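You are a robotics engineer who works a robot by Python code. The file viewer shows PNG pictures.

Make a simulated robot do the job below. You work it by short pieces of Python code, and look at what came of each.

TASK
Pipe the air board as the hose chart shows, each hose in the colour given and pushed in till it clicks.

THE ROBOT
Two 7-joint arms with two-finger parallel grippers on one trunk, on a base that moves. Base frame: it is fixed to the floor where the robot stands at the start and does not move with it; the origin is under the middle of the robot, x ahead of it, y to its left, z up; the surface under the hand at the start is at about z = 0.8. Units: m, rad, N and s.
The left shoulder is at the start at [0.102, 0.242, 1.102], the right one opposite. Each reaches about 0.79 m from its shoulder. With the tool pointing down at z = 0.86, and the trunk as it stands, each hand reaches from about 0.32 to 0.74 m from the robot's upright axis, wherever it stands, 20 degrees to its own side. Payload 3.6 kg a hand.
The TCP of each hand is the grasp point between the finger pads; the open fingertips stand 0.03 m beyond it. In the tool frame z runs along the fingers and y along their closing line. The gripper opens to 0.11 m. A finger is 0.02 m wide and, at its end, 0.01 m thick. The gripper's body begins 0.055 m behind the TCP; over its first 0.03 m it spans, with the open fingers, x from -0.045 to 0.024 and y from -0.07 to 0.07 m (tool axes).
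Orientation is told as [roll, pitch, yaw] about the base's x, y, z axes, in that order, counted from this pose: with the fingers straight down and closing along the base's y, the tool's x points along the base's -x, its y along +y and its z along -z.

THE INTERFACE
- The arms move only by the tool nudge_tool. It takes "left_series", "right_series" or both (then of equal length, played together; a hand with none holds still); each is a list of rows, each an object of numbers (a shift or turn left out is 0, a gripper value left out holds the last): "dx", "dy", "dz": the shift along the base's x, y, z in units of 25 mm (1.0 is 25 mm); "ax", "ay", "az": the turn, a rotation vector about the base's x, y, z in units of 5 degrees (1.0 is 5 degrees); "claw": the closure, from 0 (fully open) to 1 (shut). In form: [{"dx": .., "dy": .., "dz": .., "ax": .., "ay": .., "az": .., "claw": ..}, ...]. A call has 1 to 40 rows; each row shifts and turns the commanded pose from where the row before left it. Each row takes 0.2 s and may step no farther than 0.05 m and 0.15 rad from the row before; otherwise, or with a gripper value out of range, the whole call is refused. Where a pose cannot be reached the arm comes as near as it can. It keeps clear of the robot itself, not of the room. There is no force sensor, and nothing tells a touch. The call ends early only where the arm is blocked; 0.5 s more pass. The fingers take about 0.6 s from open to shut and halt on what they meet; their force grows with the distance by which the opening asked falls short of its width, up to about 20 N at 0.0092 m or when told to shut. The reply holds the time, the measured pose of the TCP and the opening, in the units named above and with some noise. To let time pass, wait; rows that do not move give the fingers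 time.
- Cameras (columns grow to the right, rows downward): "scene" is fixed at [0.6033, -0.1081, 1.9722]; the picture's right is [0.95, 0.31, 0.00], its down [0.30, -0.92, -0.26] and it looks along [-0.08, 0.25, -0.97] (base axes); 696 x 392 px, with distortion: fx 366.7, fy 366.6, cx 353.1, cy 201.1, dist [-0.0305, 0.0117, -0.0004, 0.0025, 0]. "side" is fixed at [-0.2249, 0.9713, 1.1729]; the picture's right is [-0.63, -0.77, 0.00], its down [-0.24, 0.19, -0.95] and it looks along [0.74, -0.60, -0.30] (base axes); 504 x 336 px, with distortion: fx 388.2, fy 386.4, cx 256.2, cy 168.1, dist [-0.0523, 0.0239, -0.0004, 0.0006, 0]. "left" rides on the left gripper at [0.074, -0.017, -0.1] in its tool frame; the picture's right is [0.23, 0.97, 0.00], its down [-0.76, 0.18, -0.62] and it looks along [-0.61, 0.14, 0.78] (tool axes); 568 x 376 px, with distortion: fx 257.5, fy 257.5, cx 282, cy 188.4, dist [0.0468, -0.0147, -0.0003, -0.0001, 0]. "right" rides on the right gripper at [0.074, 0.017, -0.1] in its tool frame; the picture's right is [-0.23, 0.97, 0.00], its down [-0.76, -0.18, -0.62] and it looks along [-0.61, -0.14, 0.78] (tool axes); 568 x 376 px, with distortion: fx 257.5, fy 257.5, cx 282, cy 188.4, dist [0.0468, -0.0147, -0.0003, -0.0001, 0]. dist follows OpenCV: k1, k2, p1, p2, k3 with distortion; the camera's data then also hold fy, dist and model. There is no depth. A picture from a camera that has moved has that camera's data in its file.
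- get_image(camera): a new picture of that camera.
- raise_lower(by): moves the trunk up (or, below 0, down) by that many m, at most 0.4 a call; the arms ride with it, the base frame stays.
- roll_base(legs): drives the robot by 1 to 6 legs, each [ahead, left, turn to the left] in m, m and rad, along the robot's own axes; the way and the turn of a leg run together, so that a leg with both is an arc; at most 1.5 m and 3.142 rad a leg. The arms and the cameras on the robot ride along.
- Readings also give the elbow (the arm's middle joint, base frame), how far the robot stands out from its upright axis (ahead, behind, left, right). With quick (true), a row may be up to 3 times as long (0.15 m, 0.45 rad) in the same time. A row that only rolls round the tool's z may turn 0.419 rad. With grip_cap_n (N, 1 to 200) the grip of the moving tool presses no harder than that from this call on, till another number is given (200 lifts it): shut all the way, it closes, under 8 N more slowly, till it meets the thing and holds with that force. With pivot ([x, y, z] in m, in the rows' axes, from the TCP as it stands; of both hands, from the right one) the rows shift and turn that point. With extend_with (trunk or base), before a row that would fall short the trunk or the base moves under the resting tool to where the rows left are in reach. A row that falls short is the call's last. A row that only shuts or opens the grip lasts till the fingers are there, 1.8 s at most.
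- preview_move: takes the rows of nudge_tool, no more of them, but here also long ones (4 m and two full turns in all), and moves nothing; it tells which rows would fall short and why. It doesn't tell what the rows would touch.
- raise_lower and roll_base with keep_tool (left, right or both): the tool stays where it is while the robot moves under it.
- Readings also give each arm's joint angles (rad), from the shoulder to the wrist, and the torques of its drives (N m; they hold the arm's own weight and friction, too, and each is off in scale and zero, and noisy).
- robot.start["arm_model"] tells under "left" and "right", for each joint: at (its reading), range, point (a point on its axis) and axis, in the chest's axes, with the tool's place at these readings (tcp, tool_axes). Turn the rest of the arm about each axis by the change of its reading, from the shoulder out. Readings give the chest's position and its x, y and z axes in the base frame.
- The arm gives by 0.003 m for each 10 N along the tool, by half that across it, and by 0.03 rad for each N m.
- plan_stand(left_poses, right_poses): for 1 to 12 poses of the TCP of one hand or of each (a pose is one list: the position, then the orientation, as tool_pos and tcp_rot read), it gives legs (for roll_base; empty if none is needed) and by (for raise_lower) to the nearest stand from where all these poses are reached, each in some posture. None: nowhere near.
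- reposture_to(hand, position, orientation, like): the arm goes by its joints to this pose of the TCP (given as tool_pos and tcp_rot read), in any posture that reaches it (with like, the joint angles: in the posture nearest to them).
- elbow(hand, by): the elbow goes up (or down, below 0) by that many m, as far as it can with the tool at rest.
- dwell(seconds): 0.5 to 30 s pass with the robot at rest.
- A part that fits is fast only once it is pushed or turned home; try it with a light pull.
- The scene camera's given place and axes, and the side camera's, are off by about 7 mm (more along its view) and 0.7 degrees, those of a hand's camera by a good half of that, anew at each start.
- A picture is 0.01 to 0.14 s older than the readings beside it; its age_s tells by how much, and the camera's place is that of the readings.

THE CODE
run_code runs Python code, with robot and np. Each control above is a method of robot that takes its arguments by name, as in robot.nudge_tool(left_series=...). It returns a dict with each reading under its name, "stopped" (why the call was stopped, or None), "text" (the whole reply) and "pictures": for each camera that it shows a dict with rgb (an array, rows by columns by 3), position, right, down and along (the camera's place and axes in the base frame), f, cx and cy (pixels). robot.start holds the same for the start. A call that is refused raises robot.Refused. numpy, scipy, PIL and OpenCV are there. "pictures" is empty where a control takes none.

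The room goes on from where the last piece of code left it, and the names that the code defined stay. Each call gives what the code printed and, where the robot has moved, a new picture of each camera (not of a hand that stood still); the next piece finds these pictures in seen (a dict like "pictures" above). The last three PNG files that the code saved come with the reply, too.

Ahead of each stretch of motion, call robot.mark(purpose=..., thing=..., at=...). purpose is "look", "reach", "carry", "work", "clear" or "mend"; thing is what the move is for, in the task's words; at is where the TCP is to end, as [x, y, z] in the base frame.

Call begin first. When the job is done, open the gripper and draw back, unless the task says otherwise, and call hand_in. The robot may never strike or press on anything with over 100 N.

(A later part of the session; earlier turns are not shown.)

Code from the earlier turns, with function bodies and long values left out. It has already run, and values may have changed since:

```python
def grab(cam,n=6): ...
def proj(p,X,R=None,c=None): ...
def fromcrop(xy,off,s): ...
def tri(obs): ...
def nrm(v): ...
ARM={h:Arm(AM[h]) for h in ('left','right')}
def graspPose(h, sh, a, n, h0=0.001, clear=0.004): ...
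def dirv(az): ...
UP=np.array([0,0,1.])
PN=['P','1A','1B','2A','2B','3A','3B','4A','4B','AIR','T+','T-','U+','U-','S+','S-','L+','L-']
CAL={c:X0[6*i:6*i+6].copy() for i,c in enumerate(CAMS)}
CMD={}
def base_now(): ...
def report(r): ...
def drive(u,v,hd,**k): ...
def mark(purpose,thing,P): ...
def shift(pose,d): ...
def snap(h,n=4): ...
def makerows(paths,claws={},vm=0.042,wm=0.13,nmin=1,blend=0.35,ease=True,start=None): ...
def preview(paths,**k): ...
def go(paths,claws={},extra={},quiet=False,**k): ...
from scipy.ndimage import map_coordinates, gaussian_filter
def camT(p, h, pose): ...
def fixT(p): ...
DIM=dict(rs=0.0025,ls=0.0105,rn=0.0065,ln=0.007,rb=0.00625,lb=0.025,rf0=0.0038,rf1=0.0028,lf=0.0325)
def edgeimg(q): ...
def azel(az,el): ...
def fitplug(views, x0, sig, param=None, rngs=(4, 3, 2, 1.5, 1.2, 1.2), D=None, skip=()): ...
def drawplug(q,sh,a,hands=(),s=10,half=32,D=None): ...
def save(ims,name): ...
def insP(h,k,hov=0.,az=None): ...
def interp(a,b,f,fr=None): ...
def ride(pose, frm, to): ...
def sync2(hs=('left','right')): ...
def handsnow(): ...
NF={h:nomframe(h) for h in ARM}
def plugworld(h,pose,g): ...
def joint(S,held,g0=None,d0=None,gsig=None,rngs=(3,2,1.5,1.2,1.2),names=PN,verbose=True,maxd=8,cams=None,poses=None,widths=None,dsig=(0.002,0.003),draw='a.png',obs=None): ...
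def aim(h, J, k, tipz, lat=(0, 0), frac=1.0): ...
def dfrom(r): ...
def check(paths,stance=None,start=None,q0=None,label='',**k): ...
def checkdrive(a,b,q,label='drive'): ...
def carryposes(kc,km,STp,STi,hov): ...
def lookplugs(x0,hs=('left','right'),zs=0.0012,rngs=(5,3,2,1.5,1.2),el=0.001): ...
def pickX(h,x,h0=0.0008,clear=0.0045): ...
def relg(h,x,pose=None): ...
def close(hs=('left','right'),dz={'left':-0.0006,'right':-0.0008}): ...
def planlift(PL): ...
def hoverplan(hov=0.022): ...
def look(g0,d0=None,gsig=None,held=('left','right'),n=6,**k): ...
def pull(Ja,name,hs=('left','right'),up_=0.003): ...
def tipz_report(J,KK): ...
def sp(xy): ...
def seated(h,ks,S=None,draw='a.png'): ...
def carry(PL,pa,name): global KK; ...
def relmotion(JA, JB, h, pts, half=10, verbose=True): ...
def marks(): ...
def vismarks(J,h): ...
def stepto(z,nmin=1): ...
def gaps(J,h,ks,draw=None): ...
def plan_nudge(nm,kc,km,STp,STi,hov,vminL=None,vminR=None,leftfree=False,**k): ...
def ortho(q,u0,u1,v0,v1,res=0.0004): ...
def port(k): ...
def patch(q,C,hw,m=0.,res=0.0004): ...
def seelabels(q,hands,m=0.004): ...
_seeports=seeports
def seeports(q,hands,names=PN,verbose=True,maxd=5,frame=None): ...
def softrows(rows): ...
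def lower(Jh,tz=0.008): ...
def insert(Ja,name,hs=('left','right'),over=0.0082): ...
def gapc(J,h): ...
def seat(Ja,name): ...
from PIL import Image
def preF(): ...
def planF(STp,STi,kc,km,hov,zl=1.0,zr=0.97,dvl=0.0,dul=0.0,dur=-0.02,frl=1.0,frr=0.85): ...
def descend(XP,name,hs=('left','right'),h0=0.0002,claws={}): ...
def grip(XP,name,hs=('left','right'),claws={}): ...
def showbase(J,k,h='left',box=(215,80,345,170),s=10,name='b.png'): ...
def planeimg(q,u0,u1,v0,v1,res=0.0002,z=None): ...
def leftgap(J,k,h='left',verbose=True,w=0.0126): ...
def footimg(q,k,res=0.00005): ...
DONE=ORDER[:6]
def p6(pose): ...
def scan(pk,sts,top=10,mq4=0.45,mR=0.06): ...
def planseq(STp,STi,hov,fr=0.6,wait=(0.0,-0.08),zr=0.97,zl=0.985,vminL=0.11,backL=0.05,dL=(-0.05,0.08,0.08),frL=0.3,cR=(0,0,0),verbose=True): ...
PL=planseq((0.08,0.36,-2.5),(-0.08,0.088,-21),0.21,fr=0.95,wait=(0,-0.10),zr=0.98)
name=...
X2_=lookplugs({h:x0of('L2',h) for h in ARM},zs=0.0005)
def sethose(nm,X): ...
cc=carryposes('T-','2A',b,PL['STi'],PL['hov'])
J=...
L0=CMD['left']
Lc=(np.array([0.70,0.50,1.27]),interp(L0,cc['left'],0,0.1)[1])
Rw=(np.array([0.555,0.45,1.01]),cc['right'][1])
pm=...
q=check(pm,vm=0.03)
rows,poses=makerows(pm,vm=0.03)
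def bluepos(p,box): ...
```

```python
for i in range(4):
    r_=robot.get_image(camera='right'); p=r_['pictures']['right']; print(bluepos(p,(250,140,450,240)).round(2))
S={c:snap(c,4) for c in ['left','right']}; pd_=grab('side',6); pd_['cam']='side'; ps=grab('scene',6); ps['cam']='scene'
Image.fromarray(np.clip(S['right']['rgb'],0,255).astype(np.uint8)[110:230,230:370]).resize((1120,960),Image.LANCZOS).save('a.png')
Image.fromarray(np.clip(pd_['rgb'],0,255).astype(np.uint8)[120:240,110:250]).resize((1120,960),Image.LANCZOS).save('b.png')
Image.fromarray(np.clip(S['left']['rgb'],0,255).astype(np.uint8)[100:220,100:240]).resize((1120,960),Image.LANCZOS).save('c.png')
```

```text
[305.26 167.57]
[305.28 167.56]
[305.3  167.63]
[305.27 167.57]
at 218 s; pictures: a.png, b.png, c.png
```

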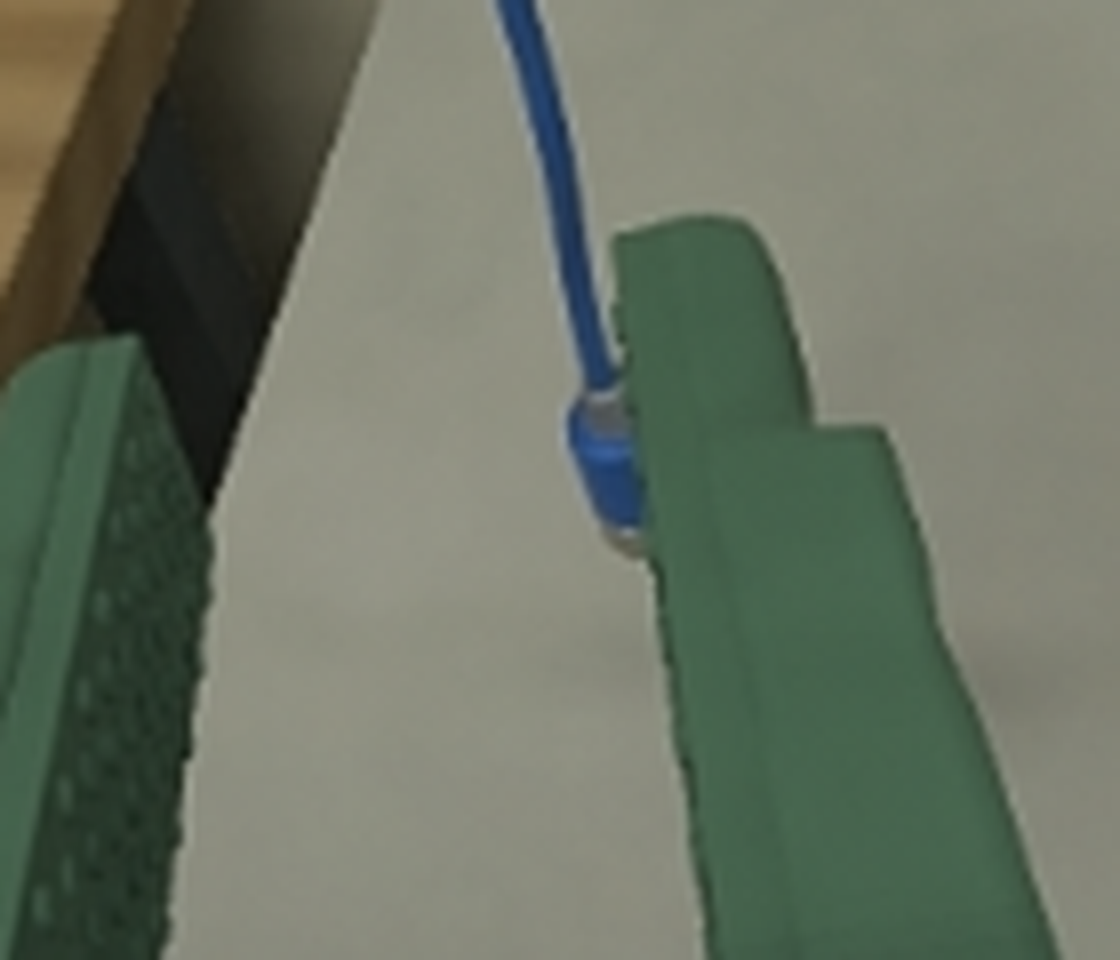

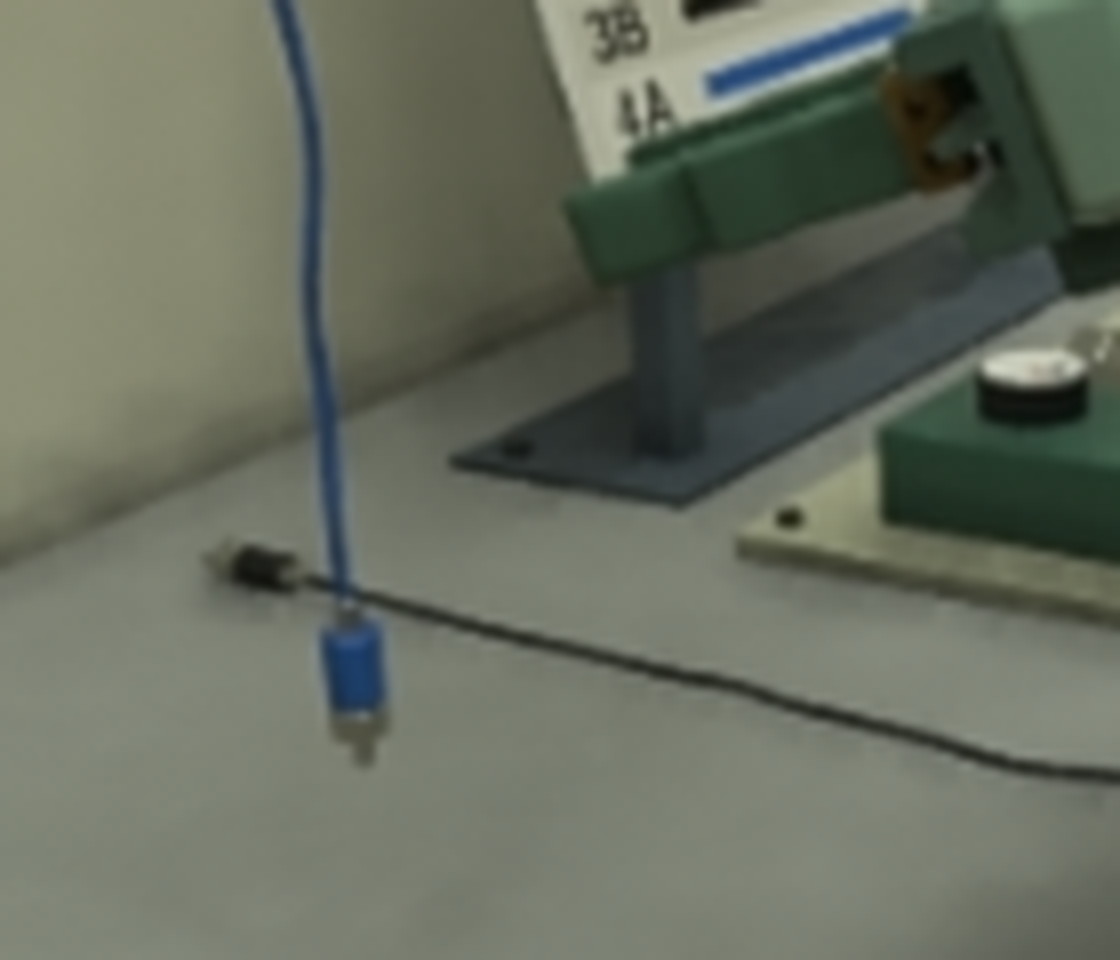

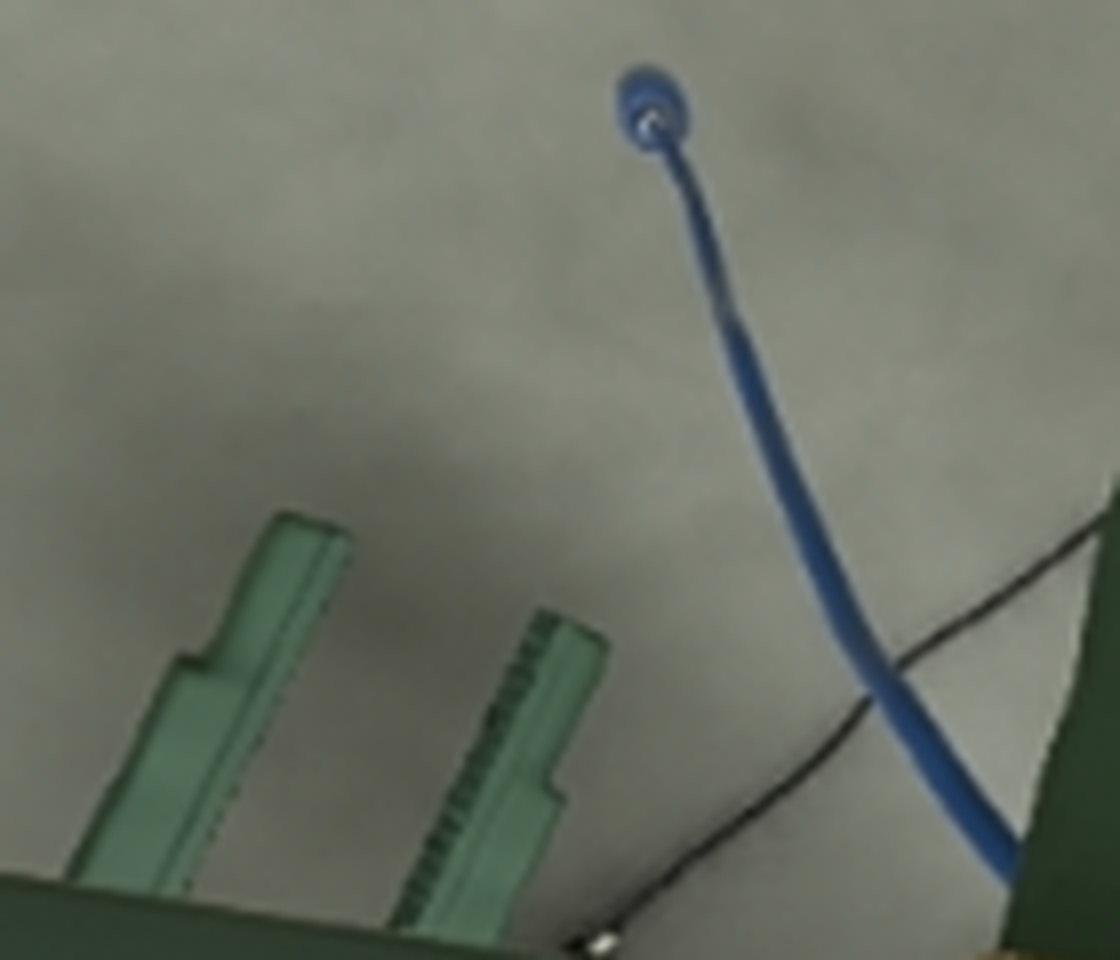

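```python
print(list(CAL)); ql=camT(S['left'],'left',CMD['left']); qr=camT(S['right'],'right',CMD['right']); qd=fixT(pd_) if 'side' in CAL else None
uR=fromcrop((612,432),(230,110),8); uL=fromcrop((653,115),(100,100),8); uD=fromcrop((351,628),(110,120),8)
Xs=tri([(qr,uR),(ql,uL)]); print(Xs, proj(qd,Xs) if qd else None,uD, qd['position'] if qd else None)
# check of the side camera on the black hose's plugs
for h in ARM: print(h,proj(qd,X2_[h][:3]-0.016*azel(X2_[h][3],0)))
print(fromcrop((258,567),(110,120),8))
```

```text
['left', 'right', 'scene', 'side']
[0.6531 0.4724 0.8938] [[154.5131 199.2143]] [153.4375 198.0625] [0.2002 0.975  1.1703]
left [[142.9256 190.2346]]
right [[294.536  222.6166]]
[141.8125 190.4375]
at 218 s; pictures: none, as the robot has not moved
```

```python
qd2=dict(qd); qd2['cx']=qd['cx']-1.1; qd2['cy']=qd['cy']-0.5
hd=handsnow()
for q in (ql,qr,qd2): edgeimg(q)
par=lambda x:(x[:3],nrm(np.r_[x[3:],-1]))
x0=np.r_[Xs-[0,0,DIM['lb']],0,0]
xh,sd,c=fitplug([(qr,hd),(ql,hd),(qd2,[])],x0,[0.003,0.003,0.003,0.15,0.15],param=par,rngs=(2.5,2,1.5,1.2,1.2))
print(xh.round(4),(sd*1000).round(2),c)
save([drawplug(q,*par(xh),hd if q is not qd2 else [],s=12,half=20) for q in (qr,ql,qd2)],'a.png')
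```

```text
[ 0.6531  0.4724  0.8696  0.0046 -0.001 ] [ 0.28  0.3   0.21 15.14 16.11] (np.float64(18.399812223680772), 139)
at 218 s; pictures: a.png
```

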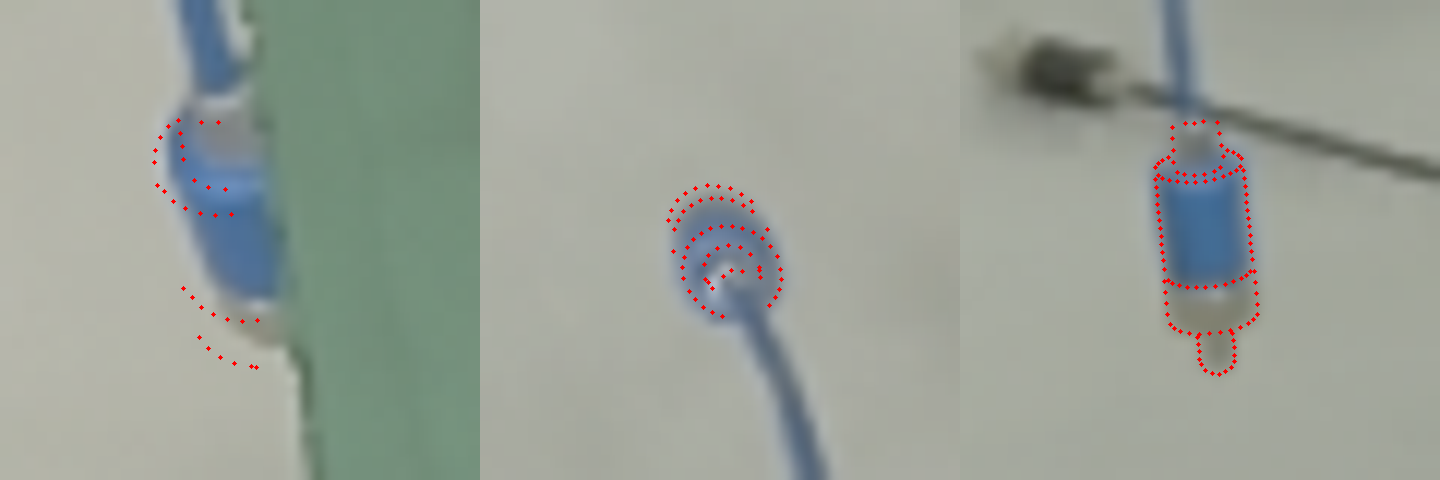

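```python
gR=graspPose('right',xh[:3],-UP,dirv(180),h0=-0.0015,clear=0.0045)
pp={'right':[shift(gR,(-0.045,-0.003,0.035)),shift(gR,(-0.025,0,0.004))]}
check({'right':pp['right']+[gR]}); preview({'right':pp['right']+[gR]})
mark('mend',name,gR[0]); r=go(pp,vm=0.03)
def hangfit(x0):
    qr=camT(snap('right',6),'right',CMD['right']); p=grab('side',6); p['cam']='side'; qd=fixT(p); qd['cx']-=1.1; qd['cy']-=0.5; hd=handsnow()
    for q in (qr,qd): edgeimg(q)
    x,sd,c=fitplug([(qr,hd)],x0,[0.002,0.002,0.002,0.03,0.03],param=par,rngs=(5,4,3,2,1.5,1.2)); print(x.round(4),(sd*1000).round(2),c)
    save([drawplug(qr,*par(x),hd,s=8,half=35),drawplug(qd,*par(x),[],s=14,half=20)],'a.png'); return x
xh2=hangfit(xh)
```

```text
5 rows; arms,chart,archL,archR,torso,mL,mR [0.141 0.371 0.535 0.057 0.034 0.419 0.186] at [1 0 0 0 0 0 4] end [0.19  0.371 0.535 0.077 0.109 0.419 0.186]
5 rows every row is in reach
t 219.4 base [ 0.081  0.362 -2.713] chest [0.0001, 0.3912, 1.1071]
  left [0.7003 0.4988 1.2691]  rd-cmd [ 0.3 -1.2 -0.9] cam-cmd [ 1.6  0.  -0.3] rot [-0.1  -0.21 -0.1 ] w 0.0128 q [ 2.38  0.39 -1.4   1.03  2.44 -2.25 -0.82]
  right [0.6048 0.4736 0.8979]  rd-cmd [0.2 1.2 0.1] cam-cmd [ 1.3  0.9 -1.9] rot [-0.03 -0.15  0.09] w 0.0331 q [ 1.59 -0.22 -1.85  1.58  0.91 -2.12 -0.55]
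[ 0.6545  0.4722  0.8714  0.0112 -0.033 ] [ 0.42  0.12  0.53 11.88  5.88] (np.float64(8.239138071863916), 85)
at 219 s; pictures: scene, right, side, a.png
```

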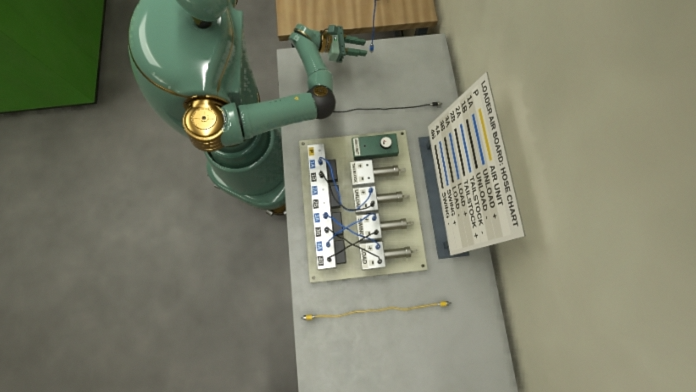

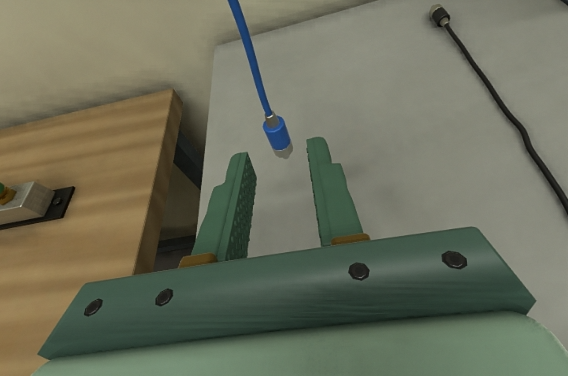

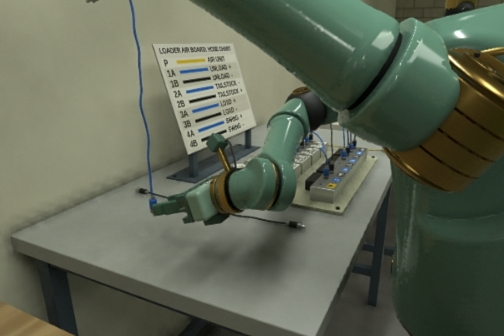

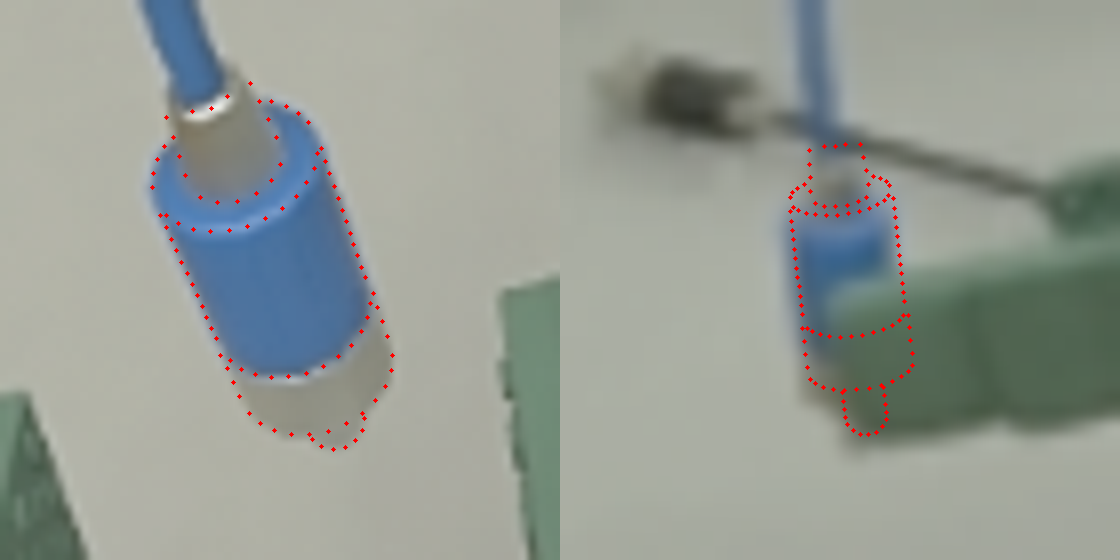

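```python
aH=nrm(np.array([0.006,-0.025,-1])); nH=nrm(dirv(180)-aH*(aH@dirv(180)))
gR=graspPose('right',np.array([0.6555,0.4722,0.8700]),aH,nH,h0=-0.0012,clear=0.0045)
r=go({'right':[gR]},vm=0.012)
xh3=hangfit(np.r_[0.6547,0.4722,0.8711,0.008,-0.028])
s_,a_=par(xh3); s,a,n=NF['right']; ax=CMD['right'][1].T@a_; c=CMD['right'][1].T@(s_-CMD['right'][0])-0.016*ax-(s-0.016*a); gH=np.array([c@a,c@n,c[1],np.arcsin(ax@n),ax[1]]); print((gH[:3]*1000).round(2),np.degrees(gH[3:]).round(1))
if abs(gH[0])<0.002 and 0.001<gH[1]<0.005 and abs(gH[2])<0.003:
    r=robot.nudge_tool(right_series=[{'claw':1.0}]); report(r)
```

```text
t 220.5 base [ 0.081  0.362 -2.713] chest [0.0017, 0.391, 1.1077]
  left [0.7006 0.4992 1.2689]  rd-cmd [ 0.6 -0.8 -1.1] cam-cmd [ 1.9  0.4 -0.5] rot [-0.11 -0.19 -0.08] w 0.0128 q [ 2.38  0.38 -1.4   1.03  2.44 -2.25 -0.82]
  right [0.6297 0.4736 0.8964]  rd-cmd [-1.8  0.8  2.4] cam-cmd [-0.9  1.2  0.3] rot [-0.07 -0.04  0.1 ] w 0.0331 q [ 1.63 -0.24 -1.89  1.5   0.88 -2.   -0.61]
[ 0.6555  0.4726  0.8709  0.0192 -0.0335] [ 0.41  0.15  0.7  13.53  7.38] (np.float64(6.076766363311967), 58)
[-0.39  2.42 -0.49] [-0.8  0.5]
t 221.0 base [ 0.081  0.362 -2.713] chest [0.0016, 0.3909, 1.1077]
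  left [0.7004 0.4989 1.269 ]  rd-cmd [ 0.4 -1.1 -1. ] cam-cmd [ 1.7  0.1 -0.4] rot [-0.1  -0.2  -0.09] w 0.0128 q [ 2.38  0.38 -1.4   1.03  2.44 -2.25 -0.82]
  right [0.6326 0.4727 0.8953]  rd-cmd [ 1.  -0.1  1.3] cam-cmd [0.3 0.7 1.3] rot [ 0.01 -0.02  0.21] w 0.013 q [ 1.63 -0.23 -1.88  1.5   0.88 -1.99 -0.62]
at 221 s; pictures: scene, right, side, a.png
```

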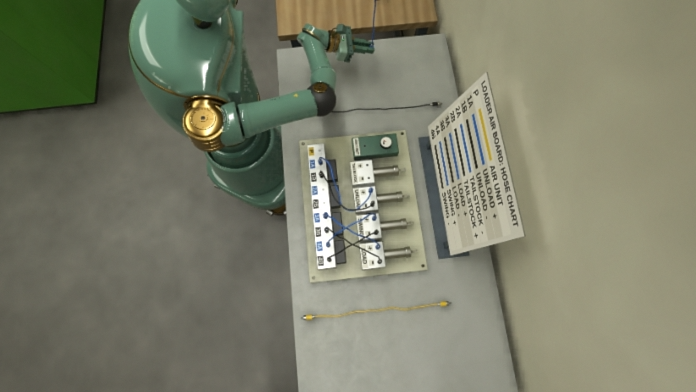

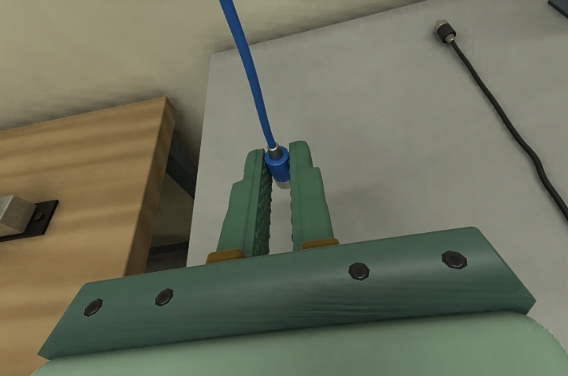

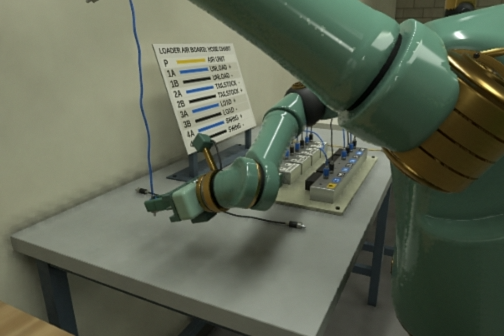

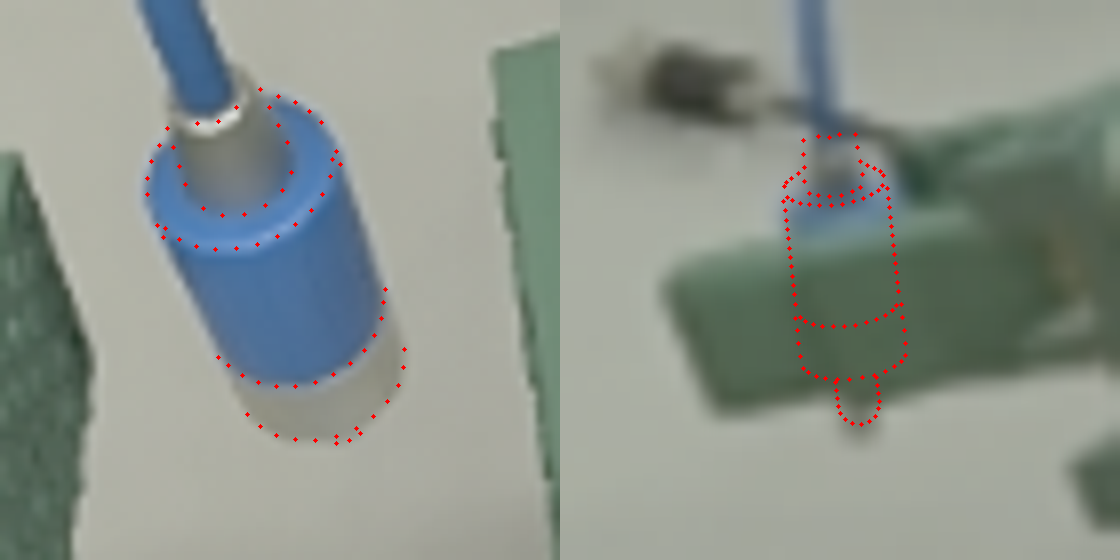

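```python
b=base_now(); cc=carryposes('T-','2A',b,PL['STi'],PL['hov'])
pa={'left':[(np.array([0.775,0.535,1.16]),interp(CMD['left'],cc['left'],0,0.45)[1]),cc['left']],'right':[(np.array([0.585,0.44,0.975]),cc['right'][1]),cc['right']]}
q=check(pa,label='lift'); checkdrive(b,PL['STi'],q); preview(pa); print(q)
check({'left':[insP('left','T-',0)],'right':[insP('right','2A',0)]},stance=PL['STi'],start={h:ride(cc[h],b,PL['STi']) for h in ARM},q0=q,label='ins')
GG={'left':J['g']['left'],'right':np.array([0.0003,0.0022,0,-0.01,0.008])}
rows,poses=makerows(pa)
for j in range(0,len(rows['left'])):
    pl_,al_=plugworld('left',poses['left'][j],GG['left'])[:2]; pr_,ar_=plugworld('right',poses['right'][j],GG['right'])[:2]
    ch=(pl_-al_*0.033)-(pr_-ar_*0.033); print(j,pl_.round(3),pr_.round(3),'chord',np.linalg.norm(ch).round(3),'angles',np.degrees([np.arccos(al_@nrm(ch)),np.arccos(-ar_@nrm(ch))]).round(0))
pl_,al_=plugworld('left',CMD['left'],GG['left']); pr_,ar_=plugworld('right',CMD['right'],GG['right']); print('now',np.linalg.norm((pl_-al_*0.033)-(pr_-ar_*0.033)))
```

```text
lift 12 rows; arms,chart,archL,archR,torso,mL,mR [0.101 0.353 0.511 0.055 0.044 0.374 0.21 ] at [11 11 11  3 11  8  0] end [0.101 0.353 0.511 0.103 0.044 0.391 0.438]
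drive [0.101 0.16  0.057 0.043 0.044 0.391 0.438]
12 rows every row is in reach
{'left': array([ 1.9062,  0.7594, -1.3473,  1.2818,  2.4712, -1.4824, -0.2467]), 'right': array([ 2.0299,  0.1238, -1.6153,  2.0748,  1.12  , -1.8439, -0.8752])}
ins 7 rows; arms,chart,archL,archR,torso,mL,mR [0.101 0.122 0.023 0.021 0.045 0.417 0.43 ] at [6 6 2 2 0 0 1] end [0.101 0.122 0.036 0.028 0.076 0.62  0.442]
0 [0.728 0.504 1.224] [0.651 0.47  0.878] chord 0.334 angles [111.  10.]
1 [0.741 0.509 1.201] [0.641 0.465 0.895] chord 0.304 angles [110.  16.]
2 [0.754 0.515 1.178] [0.632 0.46  0.911] chord 0.278 angles [108.  24.]
3 [0.767 0.52  1.155] [0.622 0.455 0.927] chord 0.258 angles [105.  33.]
4 [0.775 0.523 1.135] [0.615 0.451 0.944] chord 0.242 angles [103.  41.]
5 [0.778 0.523 1.118] [0.61  0.447 0.96 ] chord 0.227 angles [102.  48.]
6 [0.775 0.522 1.104] [0.608 0.445 0.977] chord 0.21 angles [101.  55.]
7 [0.768 0.519 1.092] [0.608 0.443 0.994] chord 0.193 angles [101.  61.]
8 [0.761 0.515 1.08 ] [0.607 0.442 1.011] chord 0.177 angles [99. 68.]
9 [0.754 0.512 1.069] [0.607 0.44  1.028] chord 0.164 angles [96. 76.]
10 [0.748 0.509 1.058] [0.607 0.438 1.045] chord 0.156 angles [92. 86.]
11 [0.745 0.507 1.053] [0.607 0.438 1.053] chord 0.154 angles [89. 91.]
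now 0.3503346313074455
at 221 s; pictures: scene, side
```

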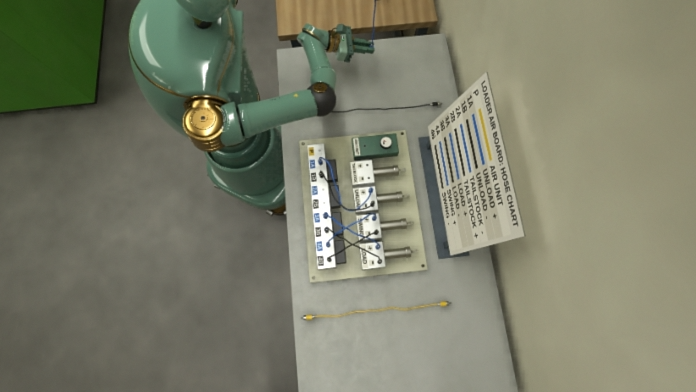

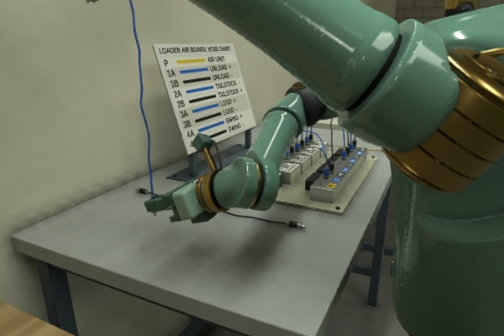

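```python
KK={'left':'T-','right':'2A'}; mark('carry',name,insP('right','2A')[0]); r=go(pa)
```

```text
t 223.8 base [ 0.081  0.362 -2.713] chest [0.0012, 0.3923, 1.1045]
  left [0.7372 0.5283 1.0845]  rd-cmd [ 0.3 -0.7 -1.2] cam-cmd [1.5 1.  0.3] rot [-0.18  0.23 -0.19] w 0.0128 q [ 1.93  0.77 -1.38  1.28  2.5  -1.48 -0.27]
  right [0.5853 0.4302 1.0789]  rd-cmd [1.  0.1 1.8] cam-cmd [ 0.4  1.  -0.8] rot [ 0.    0.12 -0.08] w 0.013 q [ 2.03  0.11 -1.61  2.06  1.12 -1.84 -0.88]
at 224 s; pictures: scene, right, left, side
```

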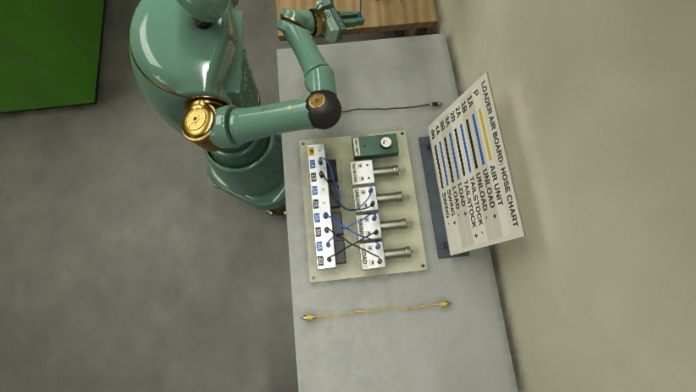

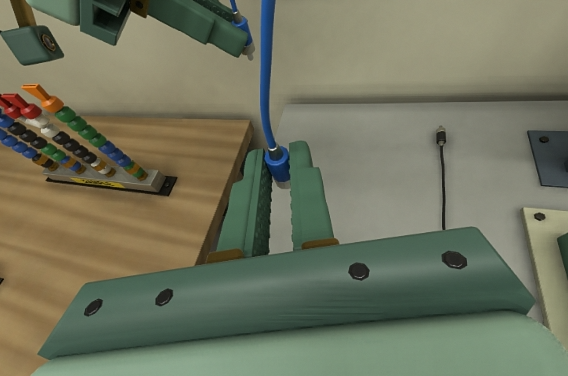

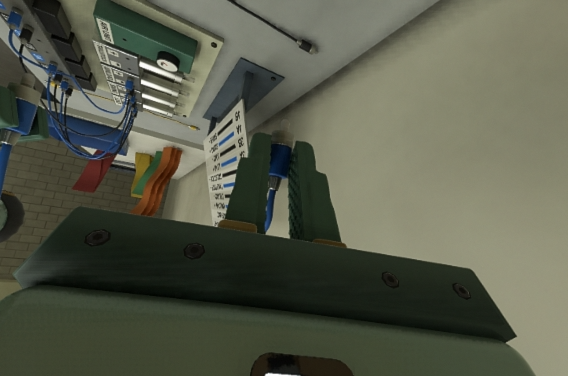

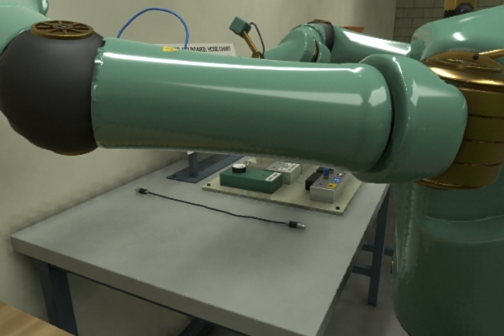

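```python
drive(*PL['STi']); sync2(); hoverplan()
Jh=look(GG,rngs=(4,3,2,1.5,1.2,1.2))
```

```text
t 226.2 base [ -0.082   0.09  -22.079] chest [-0.0301, 0.0548, 1.1061]
  left [0.5934 0.0385 1.0856]  rd-cmd [ 0.1 -0.1  0.2] cam-cmd [-0.3 -0.2  0.2] rot [ 0.02 -0.02  0.01] w 0.0128 q [ 1.93  0.77 -1.38  1.28  2.5  -1.48 -0.27]
  right [ 0.4178 -0.0051  1.0784]  rd-cmd [ 0.3 -0.3  1.4] cam-cmd [0. 0. 0.] rot [0. 0. 0.] w 0.013 q [ 2.03  0.11 -1.61  2.06  1.13 -1.85 -0.88]
 6 rows; arms,chart,archL,archR,torso,mL,mR [0.1   0.129 0.023 0.021 0.046 0.389 0.438] at [0 5 2 2 0 0 5] end [0.101 0.129 0.034 0.026 0.075 0.585 0.438]
6 rows every row is in reach
left tip [0.5922 0.0163 1.0427] sd [0.76 0.4  0.44] axis [ 0.01   0.019 -1.   ] | g a,n,y [ 0.74 -1.05 -0.04] pitch,yaw [1.1 0.7] sd [0.16 0.51 0.14] [0.4 0.4]
right tip [ 0.4407 -0.0054  1.0435] sd [0.63 0.53 0.55] axis [ 0.006 -0.005 -1.   ] | g a,n,y [0.37 2.65 0.08] pitch,yaw [-0.3  0.3] sd [0.5  0.36 0.14] [0.5 0.5]
  left d [-0.8  1.1 -0.1  0.3 -0.4 -0.2] ports [] rms 
  right d [-0.4  0.1 -0.4 -0.3  0.7 -0.4] ports ['l4B', 'lU-', 'lS-', 'lL+', 'lL-', 'nS-', 'nL-', 'nA1'] rms 0.04
  edges {('left', 'left'): 41, ('left', 'right'): 57, ('right', 'left'): 65, ('right', 'right'): 33} cost 20.0
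left tip - port [ -2.66  -1.35 199.3 ] gap 209.06 gap if centred 209.5
right tip - port [ -4.2    0.15 200.1 ] gap 209.86 gap if centred 203.89
at 226 s; pictures: scene, right, left, side, a.png
```

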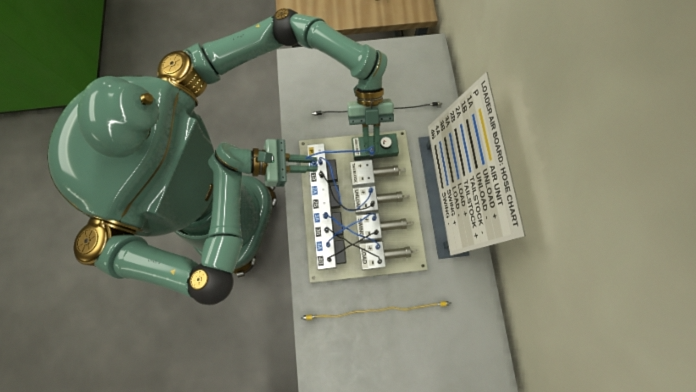

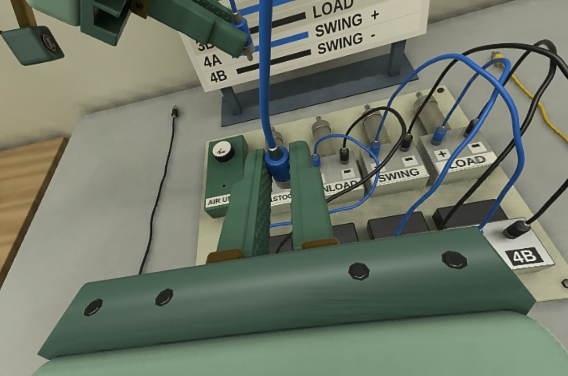

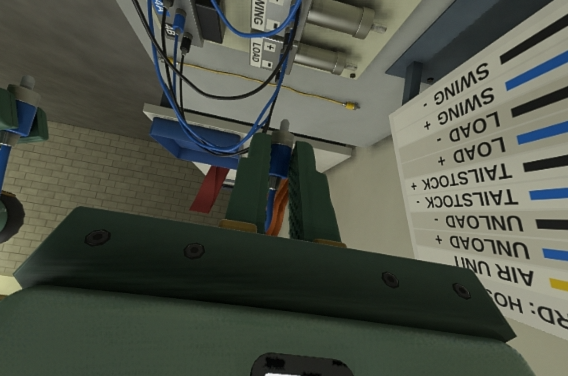

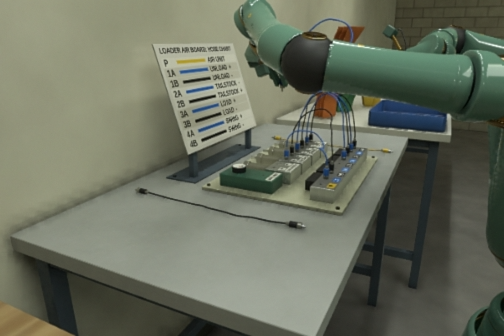

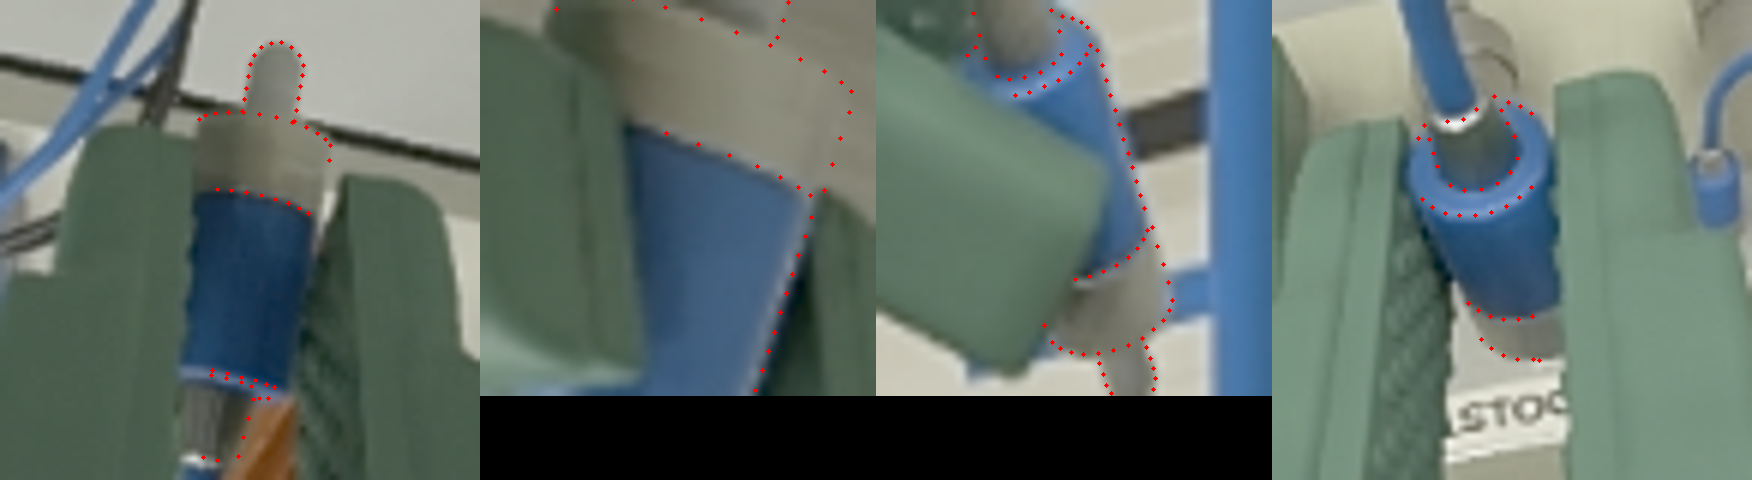

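```python
def lower2(Jh,tz=0.008,back=0.012):
    pa={h:[aim(h,Jh,KK[h],tz+0.11,(-back,0) if h=='right' else (0,0)),aim(h,Jh,KK[h],tz+0.03,(-back*0.4,0) if h=='right' else (0,0)),aim(h,Jh,KK[h],tz)] for h in ARM}
    rows,poses=makerows(pa,vm=0.035); r=robot.nudge_tool(**{h+'_series':softrows(rows[h]) for h in rows})
    for h in rows: CMD[h]=poses[h][-1]
    report(r); J=look(Jh['g'],d0={h:0.5*(Jh['d'][h]+dfrom(r)[h]) for h in ARM}); J['r']=r; return J
Ja=lower2(Jh)
```

```text
t 229.2 base [ -0.082   0.09  -22.079] chest [-0.0304, 0.0547, 1.1065]
  left [0.5969 0.0404 0.8922]  rd-cmd [ 0.6 -0.2 -1.6] cam-cmd [ 1.5 -0.9  0.2] rot [0.23 0.15 0.01] w 0.0128 q [ 1.52  0.79 -1.36  1.3   2.3  -1.14 -0.6 ]
  right [ 0.4222 -0.0044  0.8868]  rd-cmd [0.1 0.8 1.1] cam-cmd [-0.   1.2 -2.1] rot [ 0.04  0.07 -0.12] w 0.013 q [ 1.7   0.03 -1.99  1.92  0.63 -1.77 -0.68]
left tip [0.597 0.018 0.85 ] sd [0.18 0.24 0.11] axis [-0.004  0.005 -1.   ] | g a,n,y [ 0.95 -2.    0.18] pitch,yaw [1.4 0.5] sd [0.14 0.36 0.12] [0.6 0.4]
right tip [ 0.4462 -0.0042  0.8503] sd [0.3  0.32 0.17] axis [-0.     0.002 -1.   ] | g a,n,y [1.09 2.03 0.11] pitch,yaw [-0.3  0.2] sd [0.18 0.15 0.13] [0.5 0.5]
  left d [ 1.3  2.3 -1.3 -0.5  0.2 -1.2] ports ['2B', 'T+', 'T-'] rms 0.21
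  right d [ 0.2  1.5 -0.8 -0.7 -0.1 -1.3] ports ['P', '2B', 'AIR', 'T-', 'lP', 'l1A', 'l2B', 'l3A', 'lU+', 'lU-', 'lS-', 'nS-'] rms 0.06
  edges {('left', 'left'): 44, ('left', 'right'): 40, ('right', 'left'): 64, ('right', 'right'): 31} cost 26.1
left tip - port [2.22 0.34 6.6 ] gap 16.36 gap if centred 16.33
right tip - port [1.26 1.37 6.92] gap 16.69 gap if centred 18.9
at 229 s; pictures: scene, right, left, side, a.png
```

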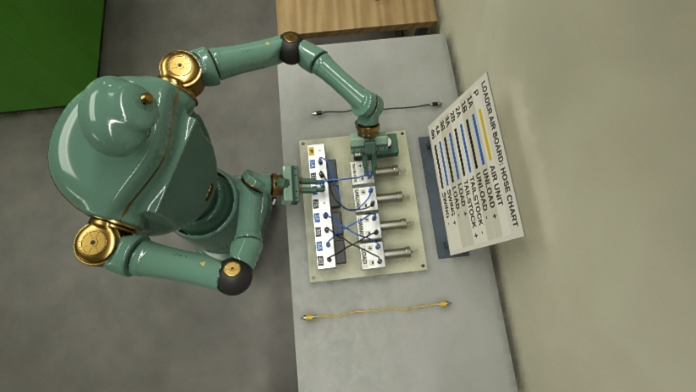

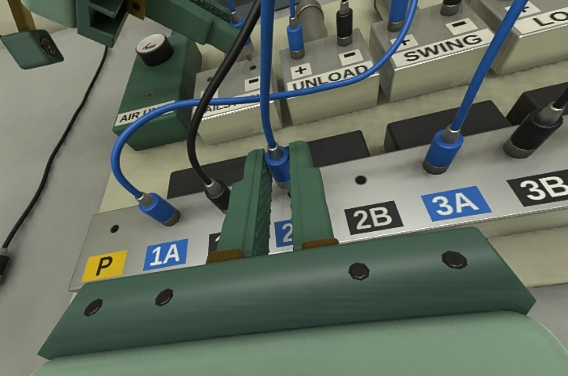

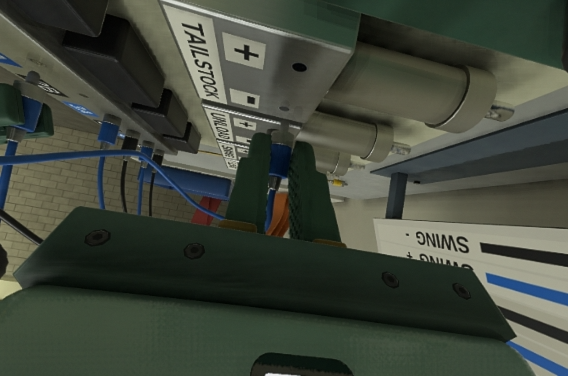

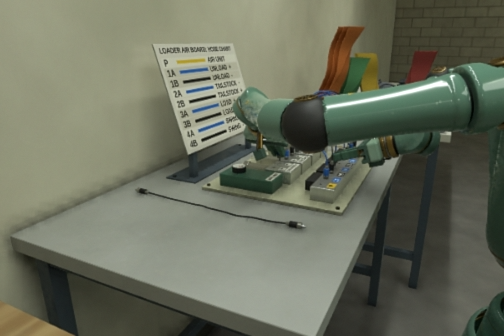

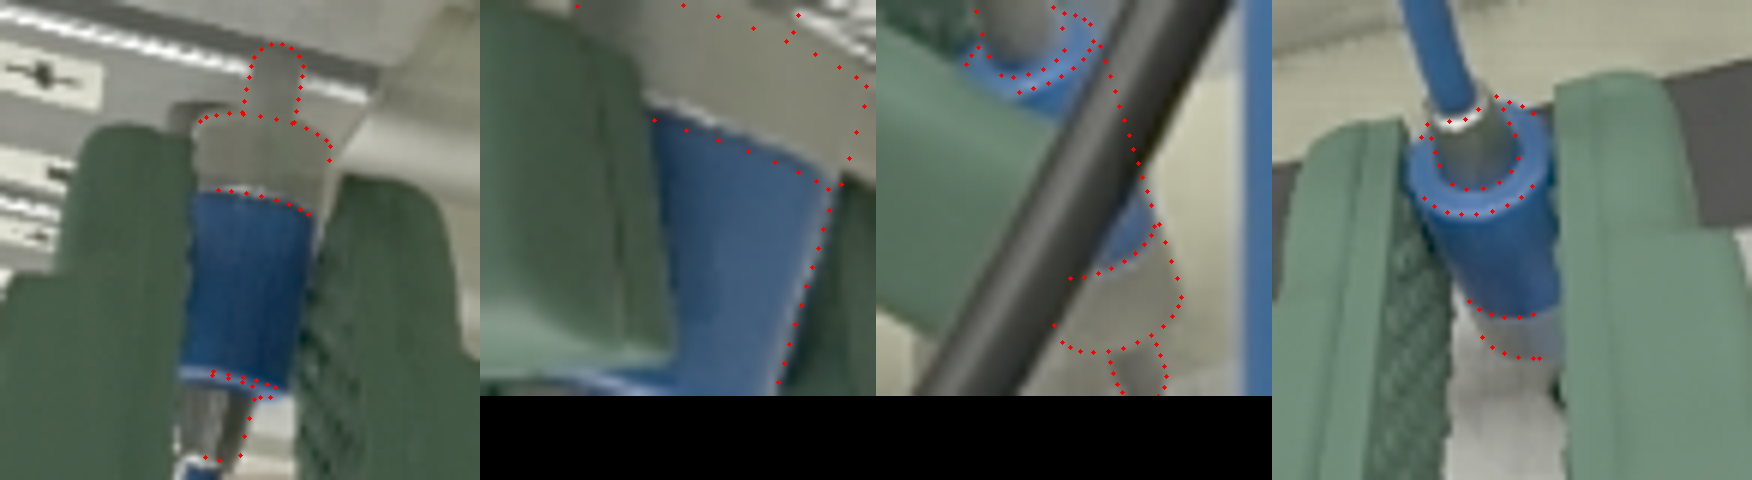

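```python
def seeports(q,hands,names=PN,verbose=True,maxd=5,frame=None):
    used=[k for d in DONE for k in d]; out=_seeports(q,hands,[k for k in names if k not in used],verbose,maxd,port)
    if q['cam']=='right' or LEFTLAB: out.update(seelabels(q,hands,0.006 if maxd>3 else 0.002))
    return out
LEFTLAB=True; r=Ja['r']; d0={h:0.5*(Jh['d'][h]+dfrom(r)[h]) for h in ARM}; S=Ja['S']; JJ={}
for nm_,sk in [('all',set()),('noRL',{('right','left')}),('noLR',{('left','right')}),('none',{('left','right'),('right','left')})]:
    SKIP=sk; print('==',nm_); Jx=joint(S,['left','right'],g0=Jh['g'],d0=d0,gsig={h:np.array([0.001,0.0007,0.0002,0.01,0.008]) for h in ARM},draw=None); Jx['S']=S; Jx['r']=r; tipz_report(Jx,KK); JJ[nm_]=Jx
SKIP=set()
```

```text
== all
left tip [0.5971 0.018  0.85  ] sd [0.16 0.19 0.08] axis [-0.005  0.002 -1.   ] | g a,n,y [ 0.93 -1.9   0.11] pitch,yaw [1.1 0.6] sd [0.09 0.2  0.11] [0.4 0.3]
right tip [ 0.4463 -0.0041  0.8499] sd [0.2  0.22 0.11] axis [-0.006  0.002 -1.   ] | g a,n,y [1.54 1.72 0.06] pitch,yaw [0.1 0.2] sd [0.11 0.1  0.1 ] [0.3 0.4]
  left d [ 1.5  2.2 -1.3  1.3  2.8 -0.7] ports ['2B', 'T+', 'T-', 'lT+', 'lT-', 'lU+', 'nT+', 'nT-', 'nU+'] rms 0.1
  right d [ 0.2  1.5 -0.8 -0.6 -0.2 -1.3] ports ['P', '2B', 'AIR', 'T-', 'lP', 'l1A', 'l2B', 'l3A', 'lU+', 'lU-', 'lS-', 'nS-'] rms 0.06
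  edges {('left', 'left'): 44, ('left', 'right'): 47, ('right', 'left'): 64, ('right', 'right'): 32} cost 30.2
left tip - port [2.26 0.32 6.6 ] gap 16.36 gap if centred 16.33
right tip - port [1.42 1.43 6.46] gap 16.22 gap if centred 18.76
== noRL
left tip [0.597  0.019  0.8503] sd [0.17 0.56 0.19] axis [-0.005  0.003 -1.   ] | g a,n,y [ 0.69 -0.93  0.02] pitch,yaw [1.2 0.6] sd [0.17 0.53 0.12] [0.5 0.3]
right tip [ 0.4463 -0.0042  0.85  ] sd [0.21 0.23 0.16] axis [-0.005  0.002 -1.   ] | g a,n,y [1.38 1.8  0.09] pitch,yaw [0.  0.2] sd [0.16 0.12 0.11] [0.4 0.4]
  left d [ 1.5  2.3 -1.2  1.3  2.4 -0.6] ports ['2B', 'T+', 'T-', 'lT+', 'lT-', 'lU+', 'nT+', 'nT-', 'nU+'] rms 0.11
  right d [ 0.2  1.4 -0.8 -0.6 -0.2 -1.3] ports ['P', '2B', 'AIR', 'T-', 'lP', 'l1A', 'l2B', 'l3A', 'lU+', 'lU-', 'lS-', 'nS-'] rms 0.06
  edges {('left', 'left'): 44, ('left', 'right'): 42, ('right', 'right'): 31} cost 25.4
left tip - port [2.21 1.4  6.88] gap 16.64 gap if centred 16.26
right tip - port [1.37 1.39 6.62] gap 16.39 gap if centred 18.83
== noLR
left tip [0.5971 0.018  0.85  ] sd [0.17 0.19 0.08] axis [-0.006  0.002 -1.   ] | g a,n,y [ 0.9  -1.83  0.11] pitch,yaw [1.1 0.6] sd [0.09 0.2  0.11] [0.4 0.3]
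right tip [ 0.4457 -0.0042  0.8509] sd [0.4  0.25 0.53] axis [ 0.002  0.    -1.   ] | g a,n,y [0.56 2.53 0.11] pitch,yaw [-0.4  0.3] sd [0.53 0.39 0.12] [0.5 0.4]
  left d [ 1.5  2.1 -1.3  1.8  3.6 -0.5] ports ['2B', 'T+', 'T-', 'lT+', 'lT-', 'lU+', 'nT+', 'nT-', 'nU+'] rms 0.08
  right d [ 0.2  1.5 -0.8 -0.8 -0.3 -1.4] ports ['P', '2B', 'AIR', 'T-', 'lP', 'l1A', 'l2B', 'l3A', 'lU+', 'lU-', 'lS-', 'nS-'] rms 0.05
  edges {('left', 'left'): 43, ('right', 'left'): 64, ('right', 'right'): 31} cost 18.9
left tip - port [2.26 0.34 6.57] gap 16.33 gap if centred 16.3
right tip - port [0.79 1.36 7.44] gap 17.2 gap if centred 18.71
== none
left tip [0.597  0.019  0.8502] sd [0.17 0.56 0.19] axis [-0.006  0.004 -1.   ] | g a,n,y [ 0.69 -0.93  0.02] pitch,yaw [1.2 0.6] sd [0.17 0.53 0.12] [0.5 0.3]
right tip [ 0.4457 -0.0042  0.8509] sd [0.4  0.25 0.53] axis [ 0.002  0.    -1.   ] | g a,n,y [0.56 2.53 0.11] pitch,yaw [-0.4  0.3] sd [0.53 0.39 0.12] [0.5 0.4]
  left d [ 1.5  2.2 -1.3  1.9  3.6 -0.3] ports ['2B', 'T+', 'T-', 'lT+', 'lT-', 'lU+', 'nT+', 'nT-', 'nU+'] rms 0.08
  right d [ 0.2  1.5 -0.8 -0.7 -0.4 -1.4] ports ['P', '2B', 'AIR', 'T-', 'lP', 'l1A', 'l2B', 'l3A', 'lU+', 'lU-', 'lS-', 'nS-'] rms 0.05
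  edges {('left', 'left'): 44, ('right', 'right'): 31} cost 12.0
left tip - port [2.22 1.33 6.79] gap 16.56 gap if centred 16.2
right tip - port [0.79 1.35 7.44] gap 17.2 gap if centred 18.71
at 229 s; pictures: none, as the robot has not moved
```

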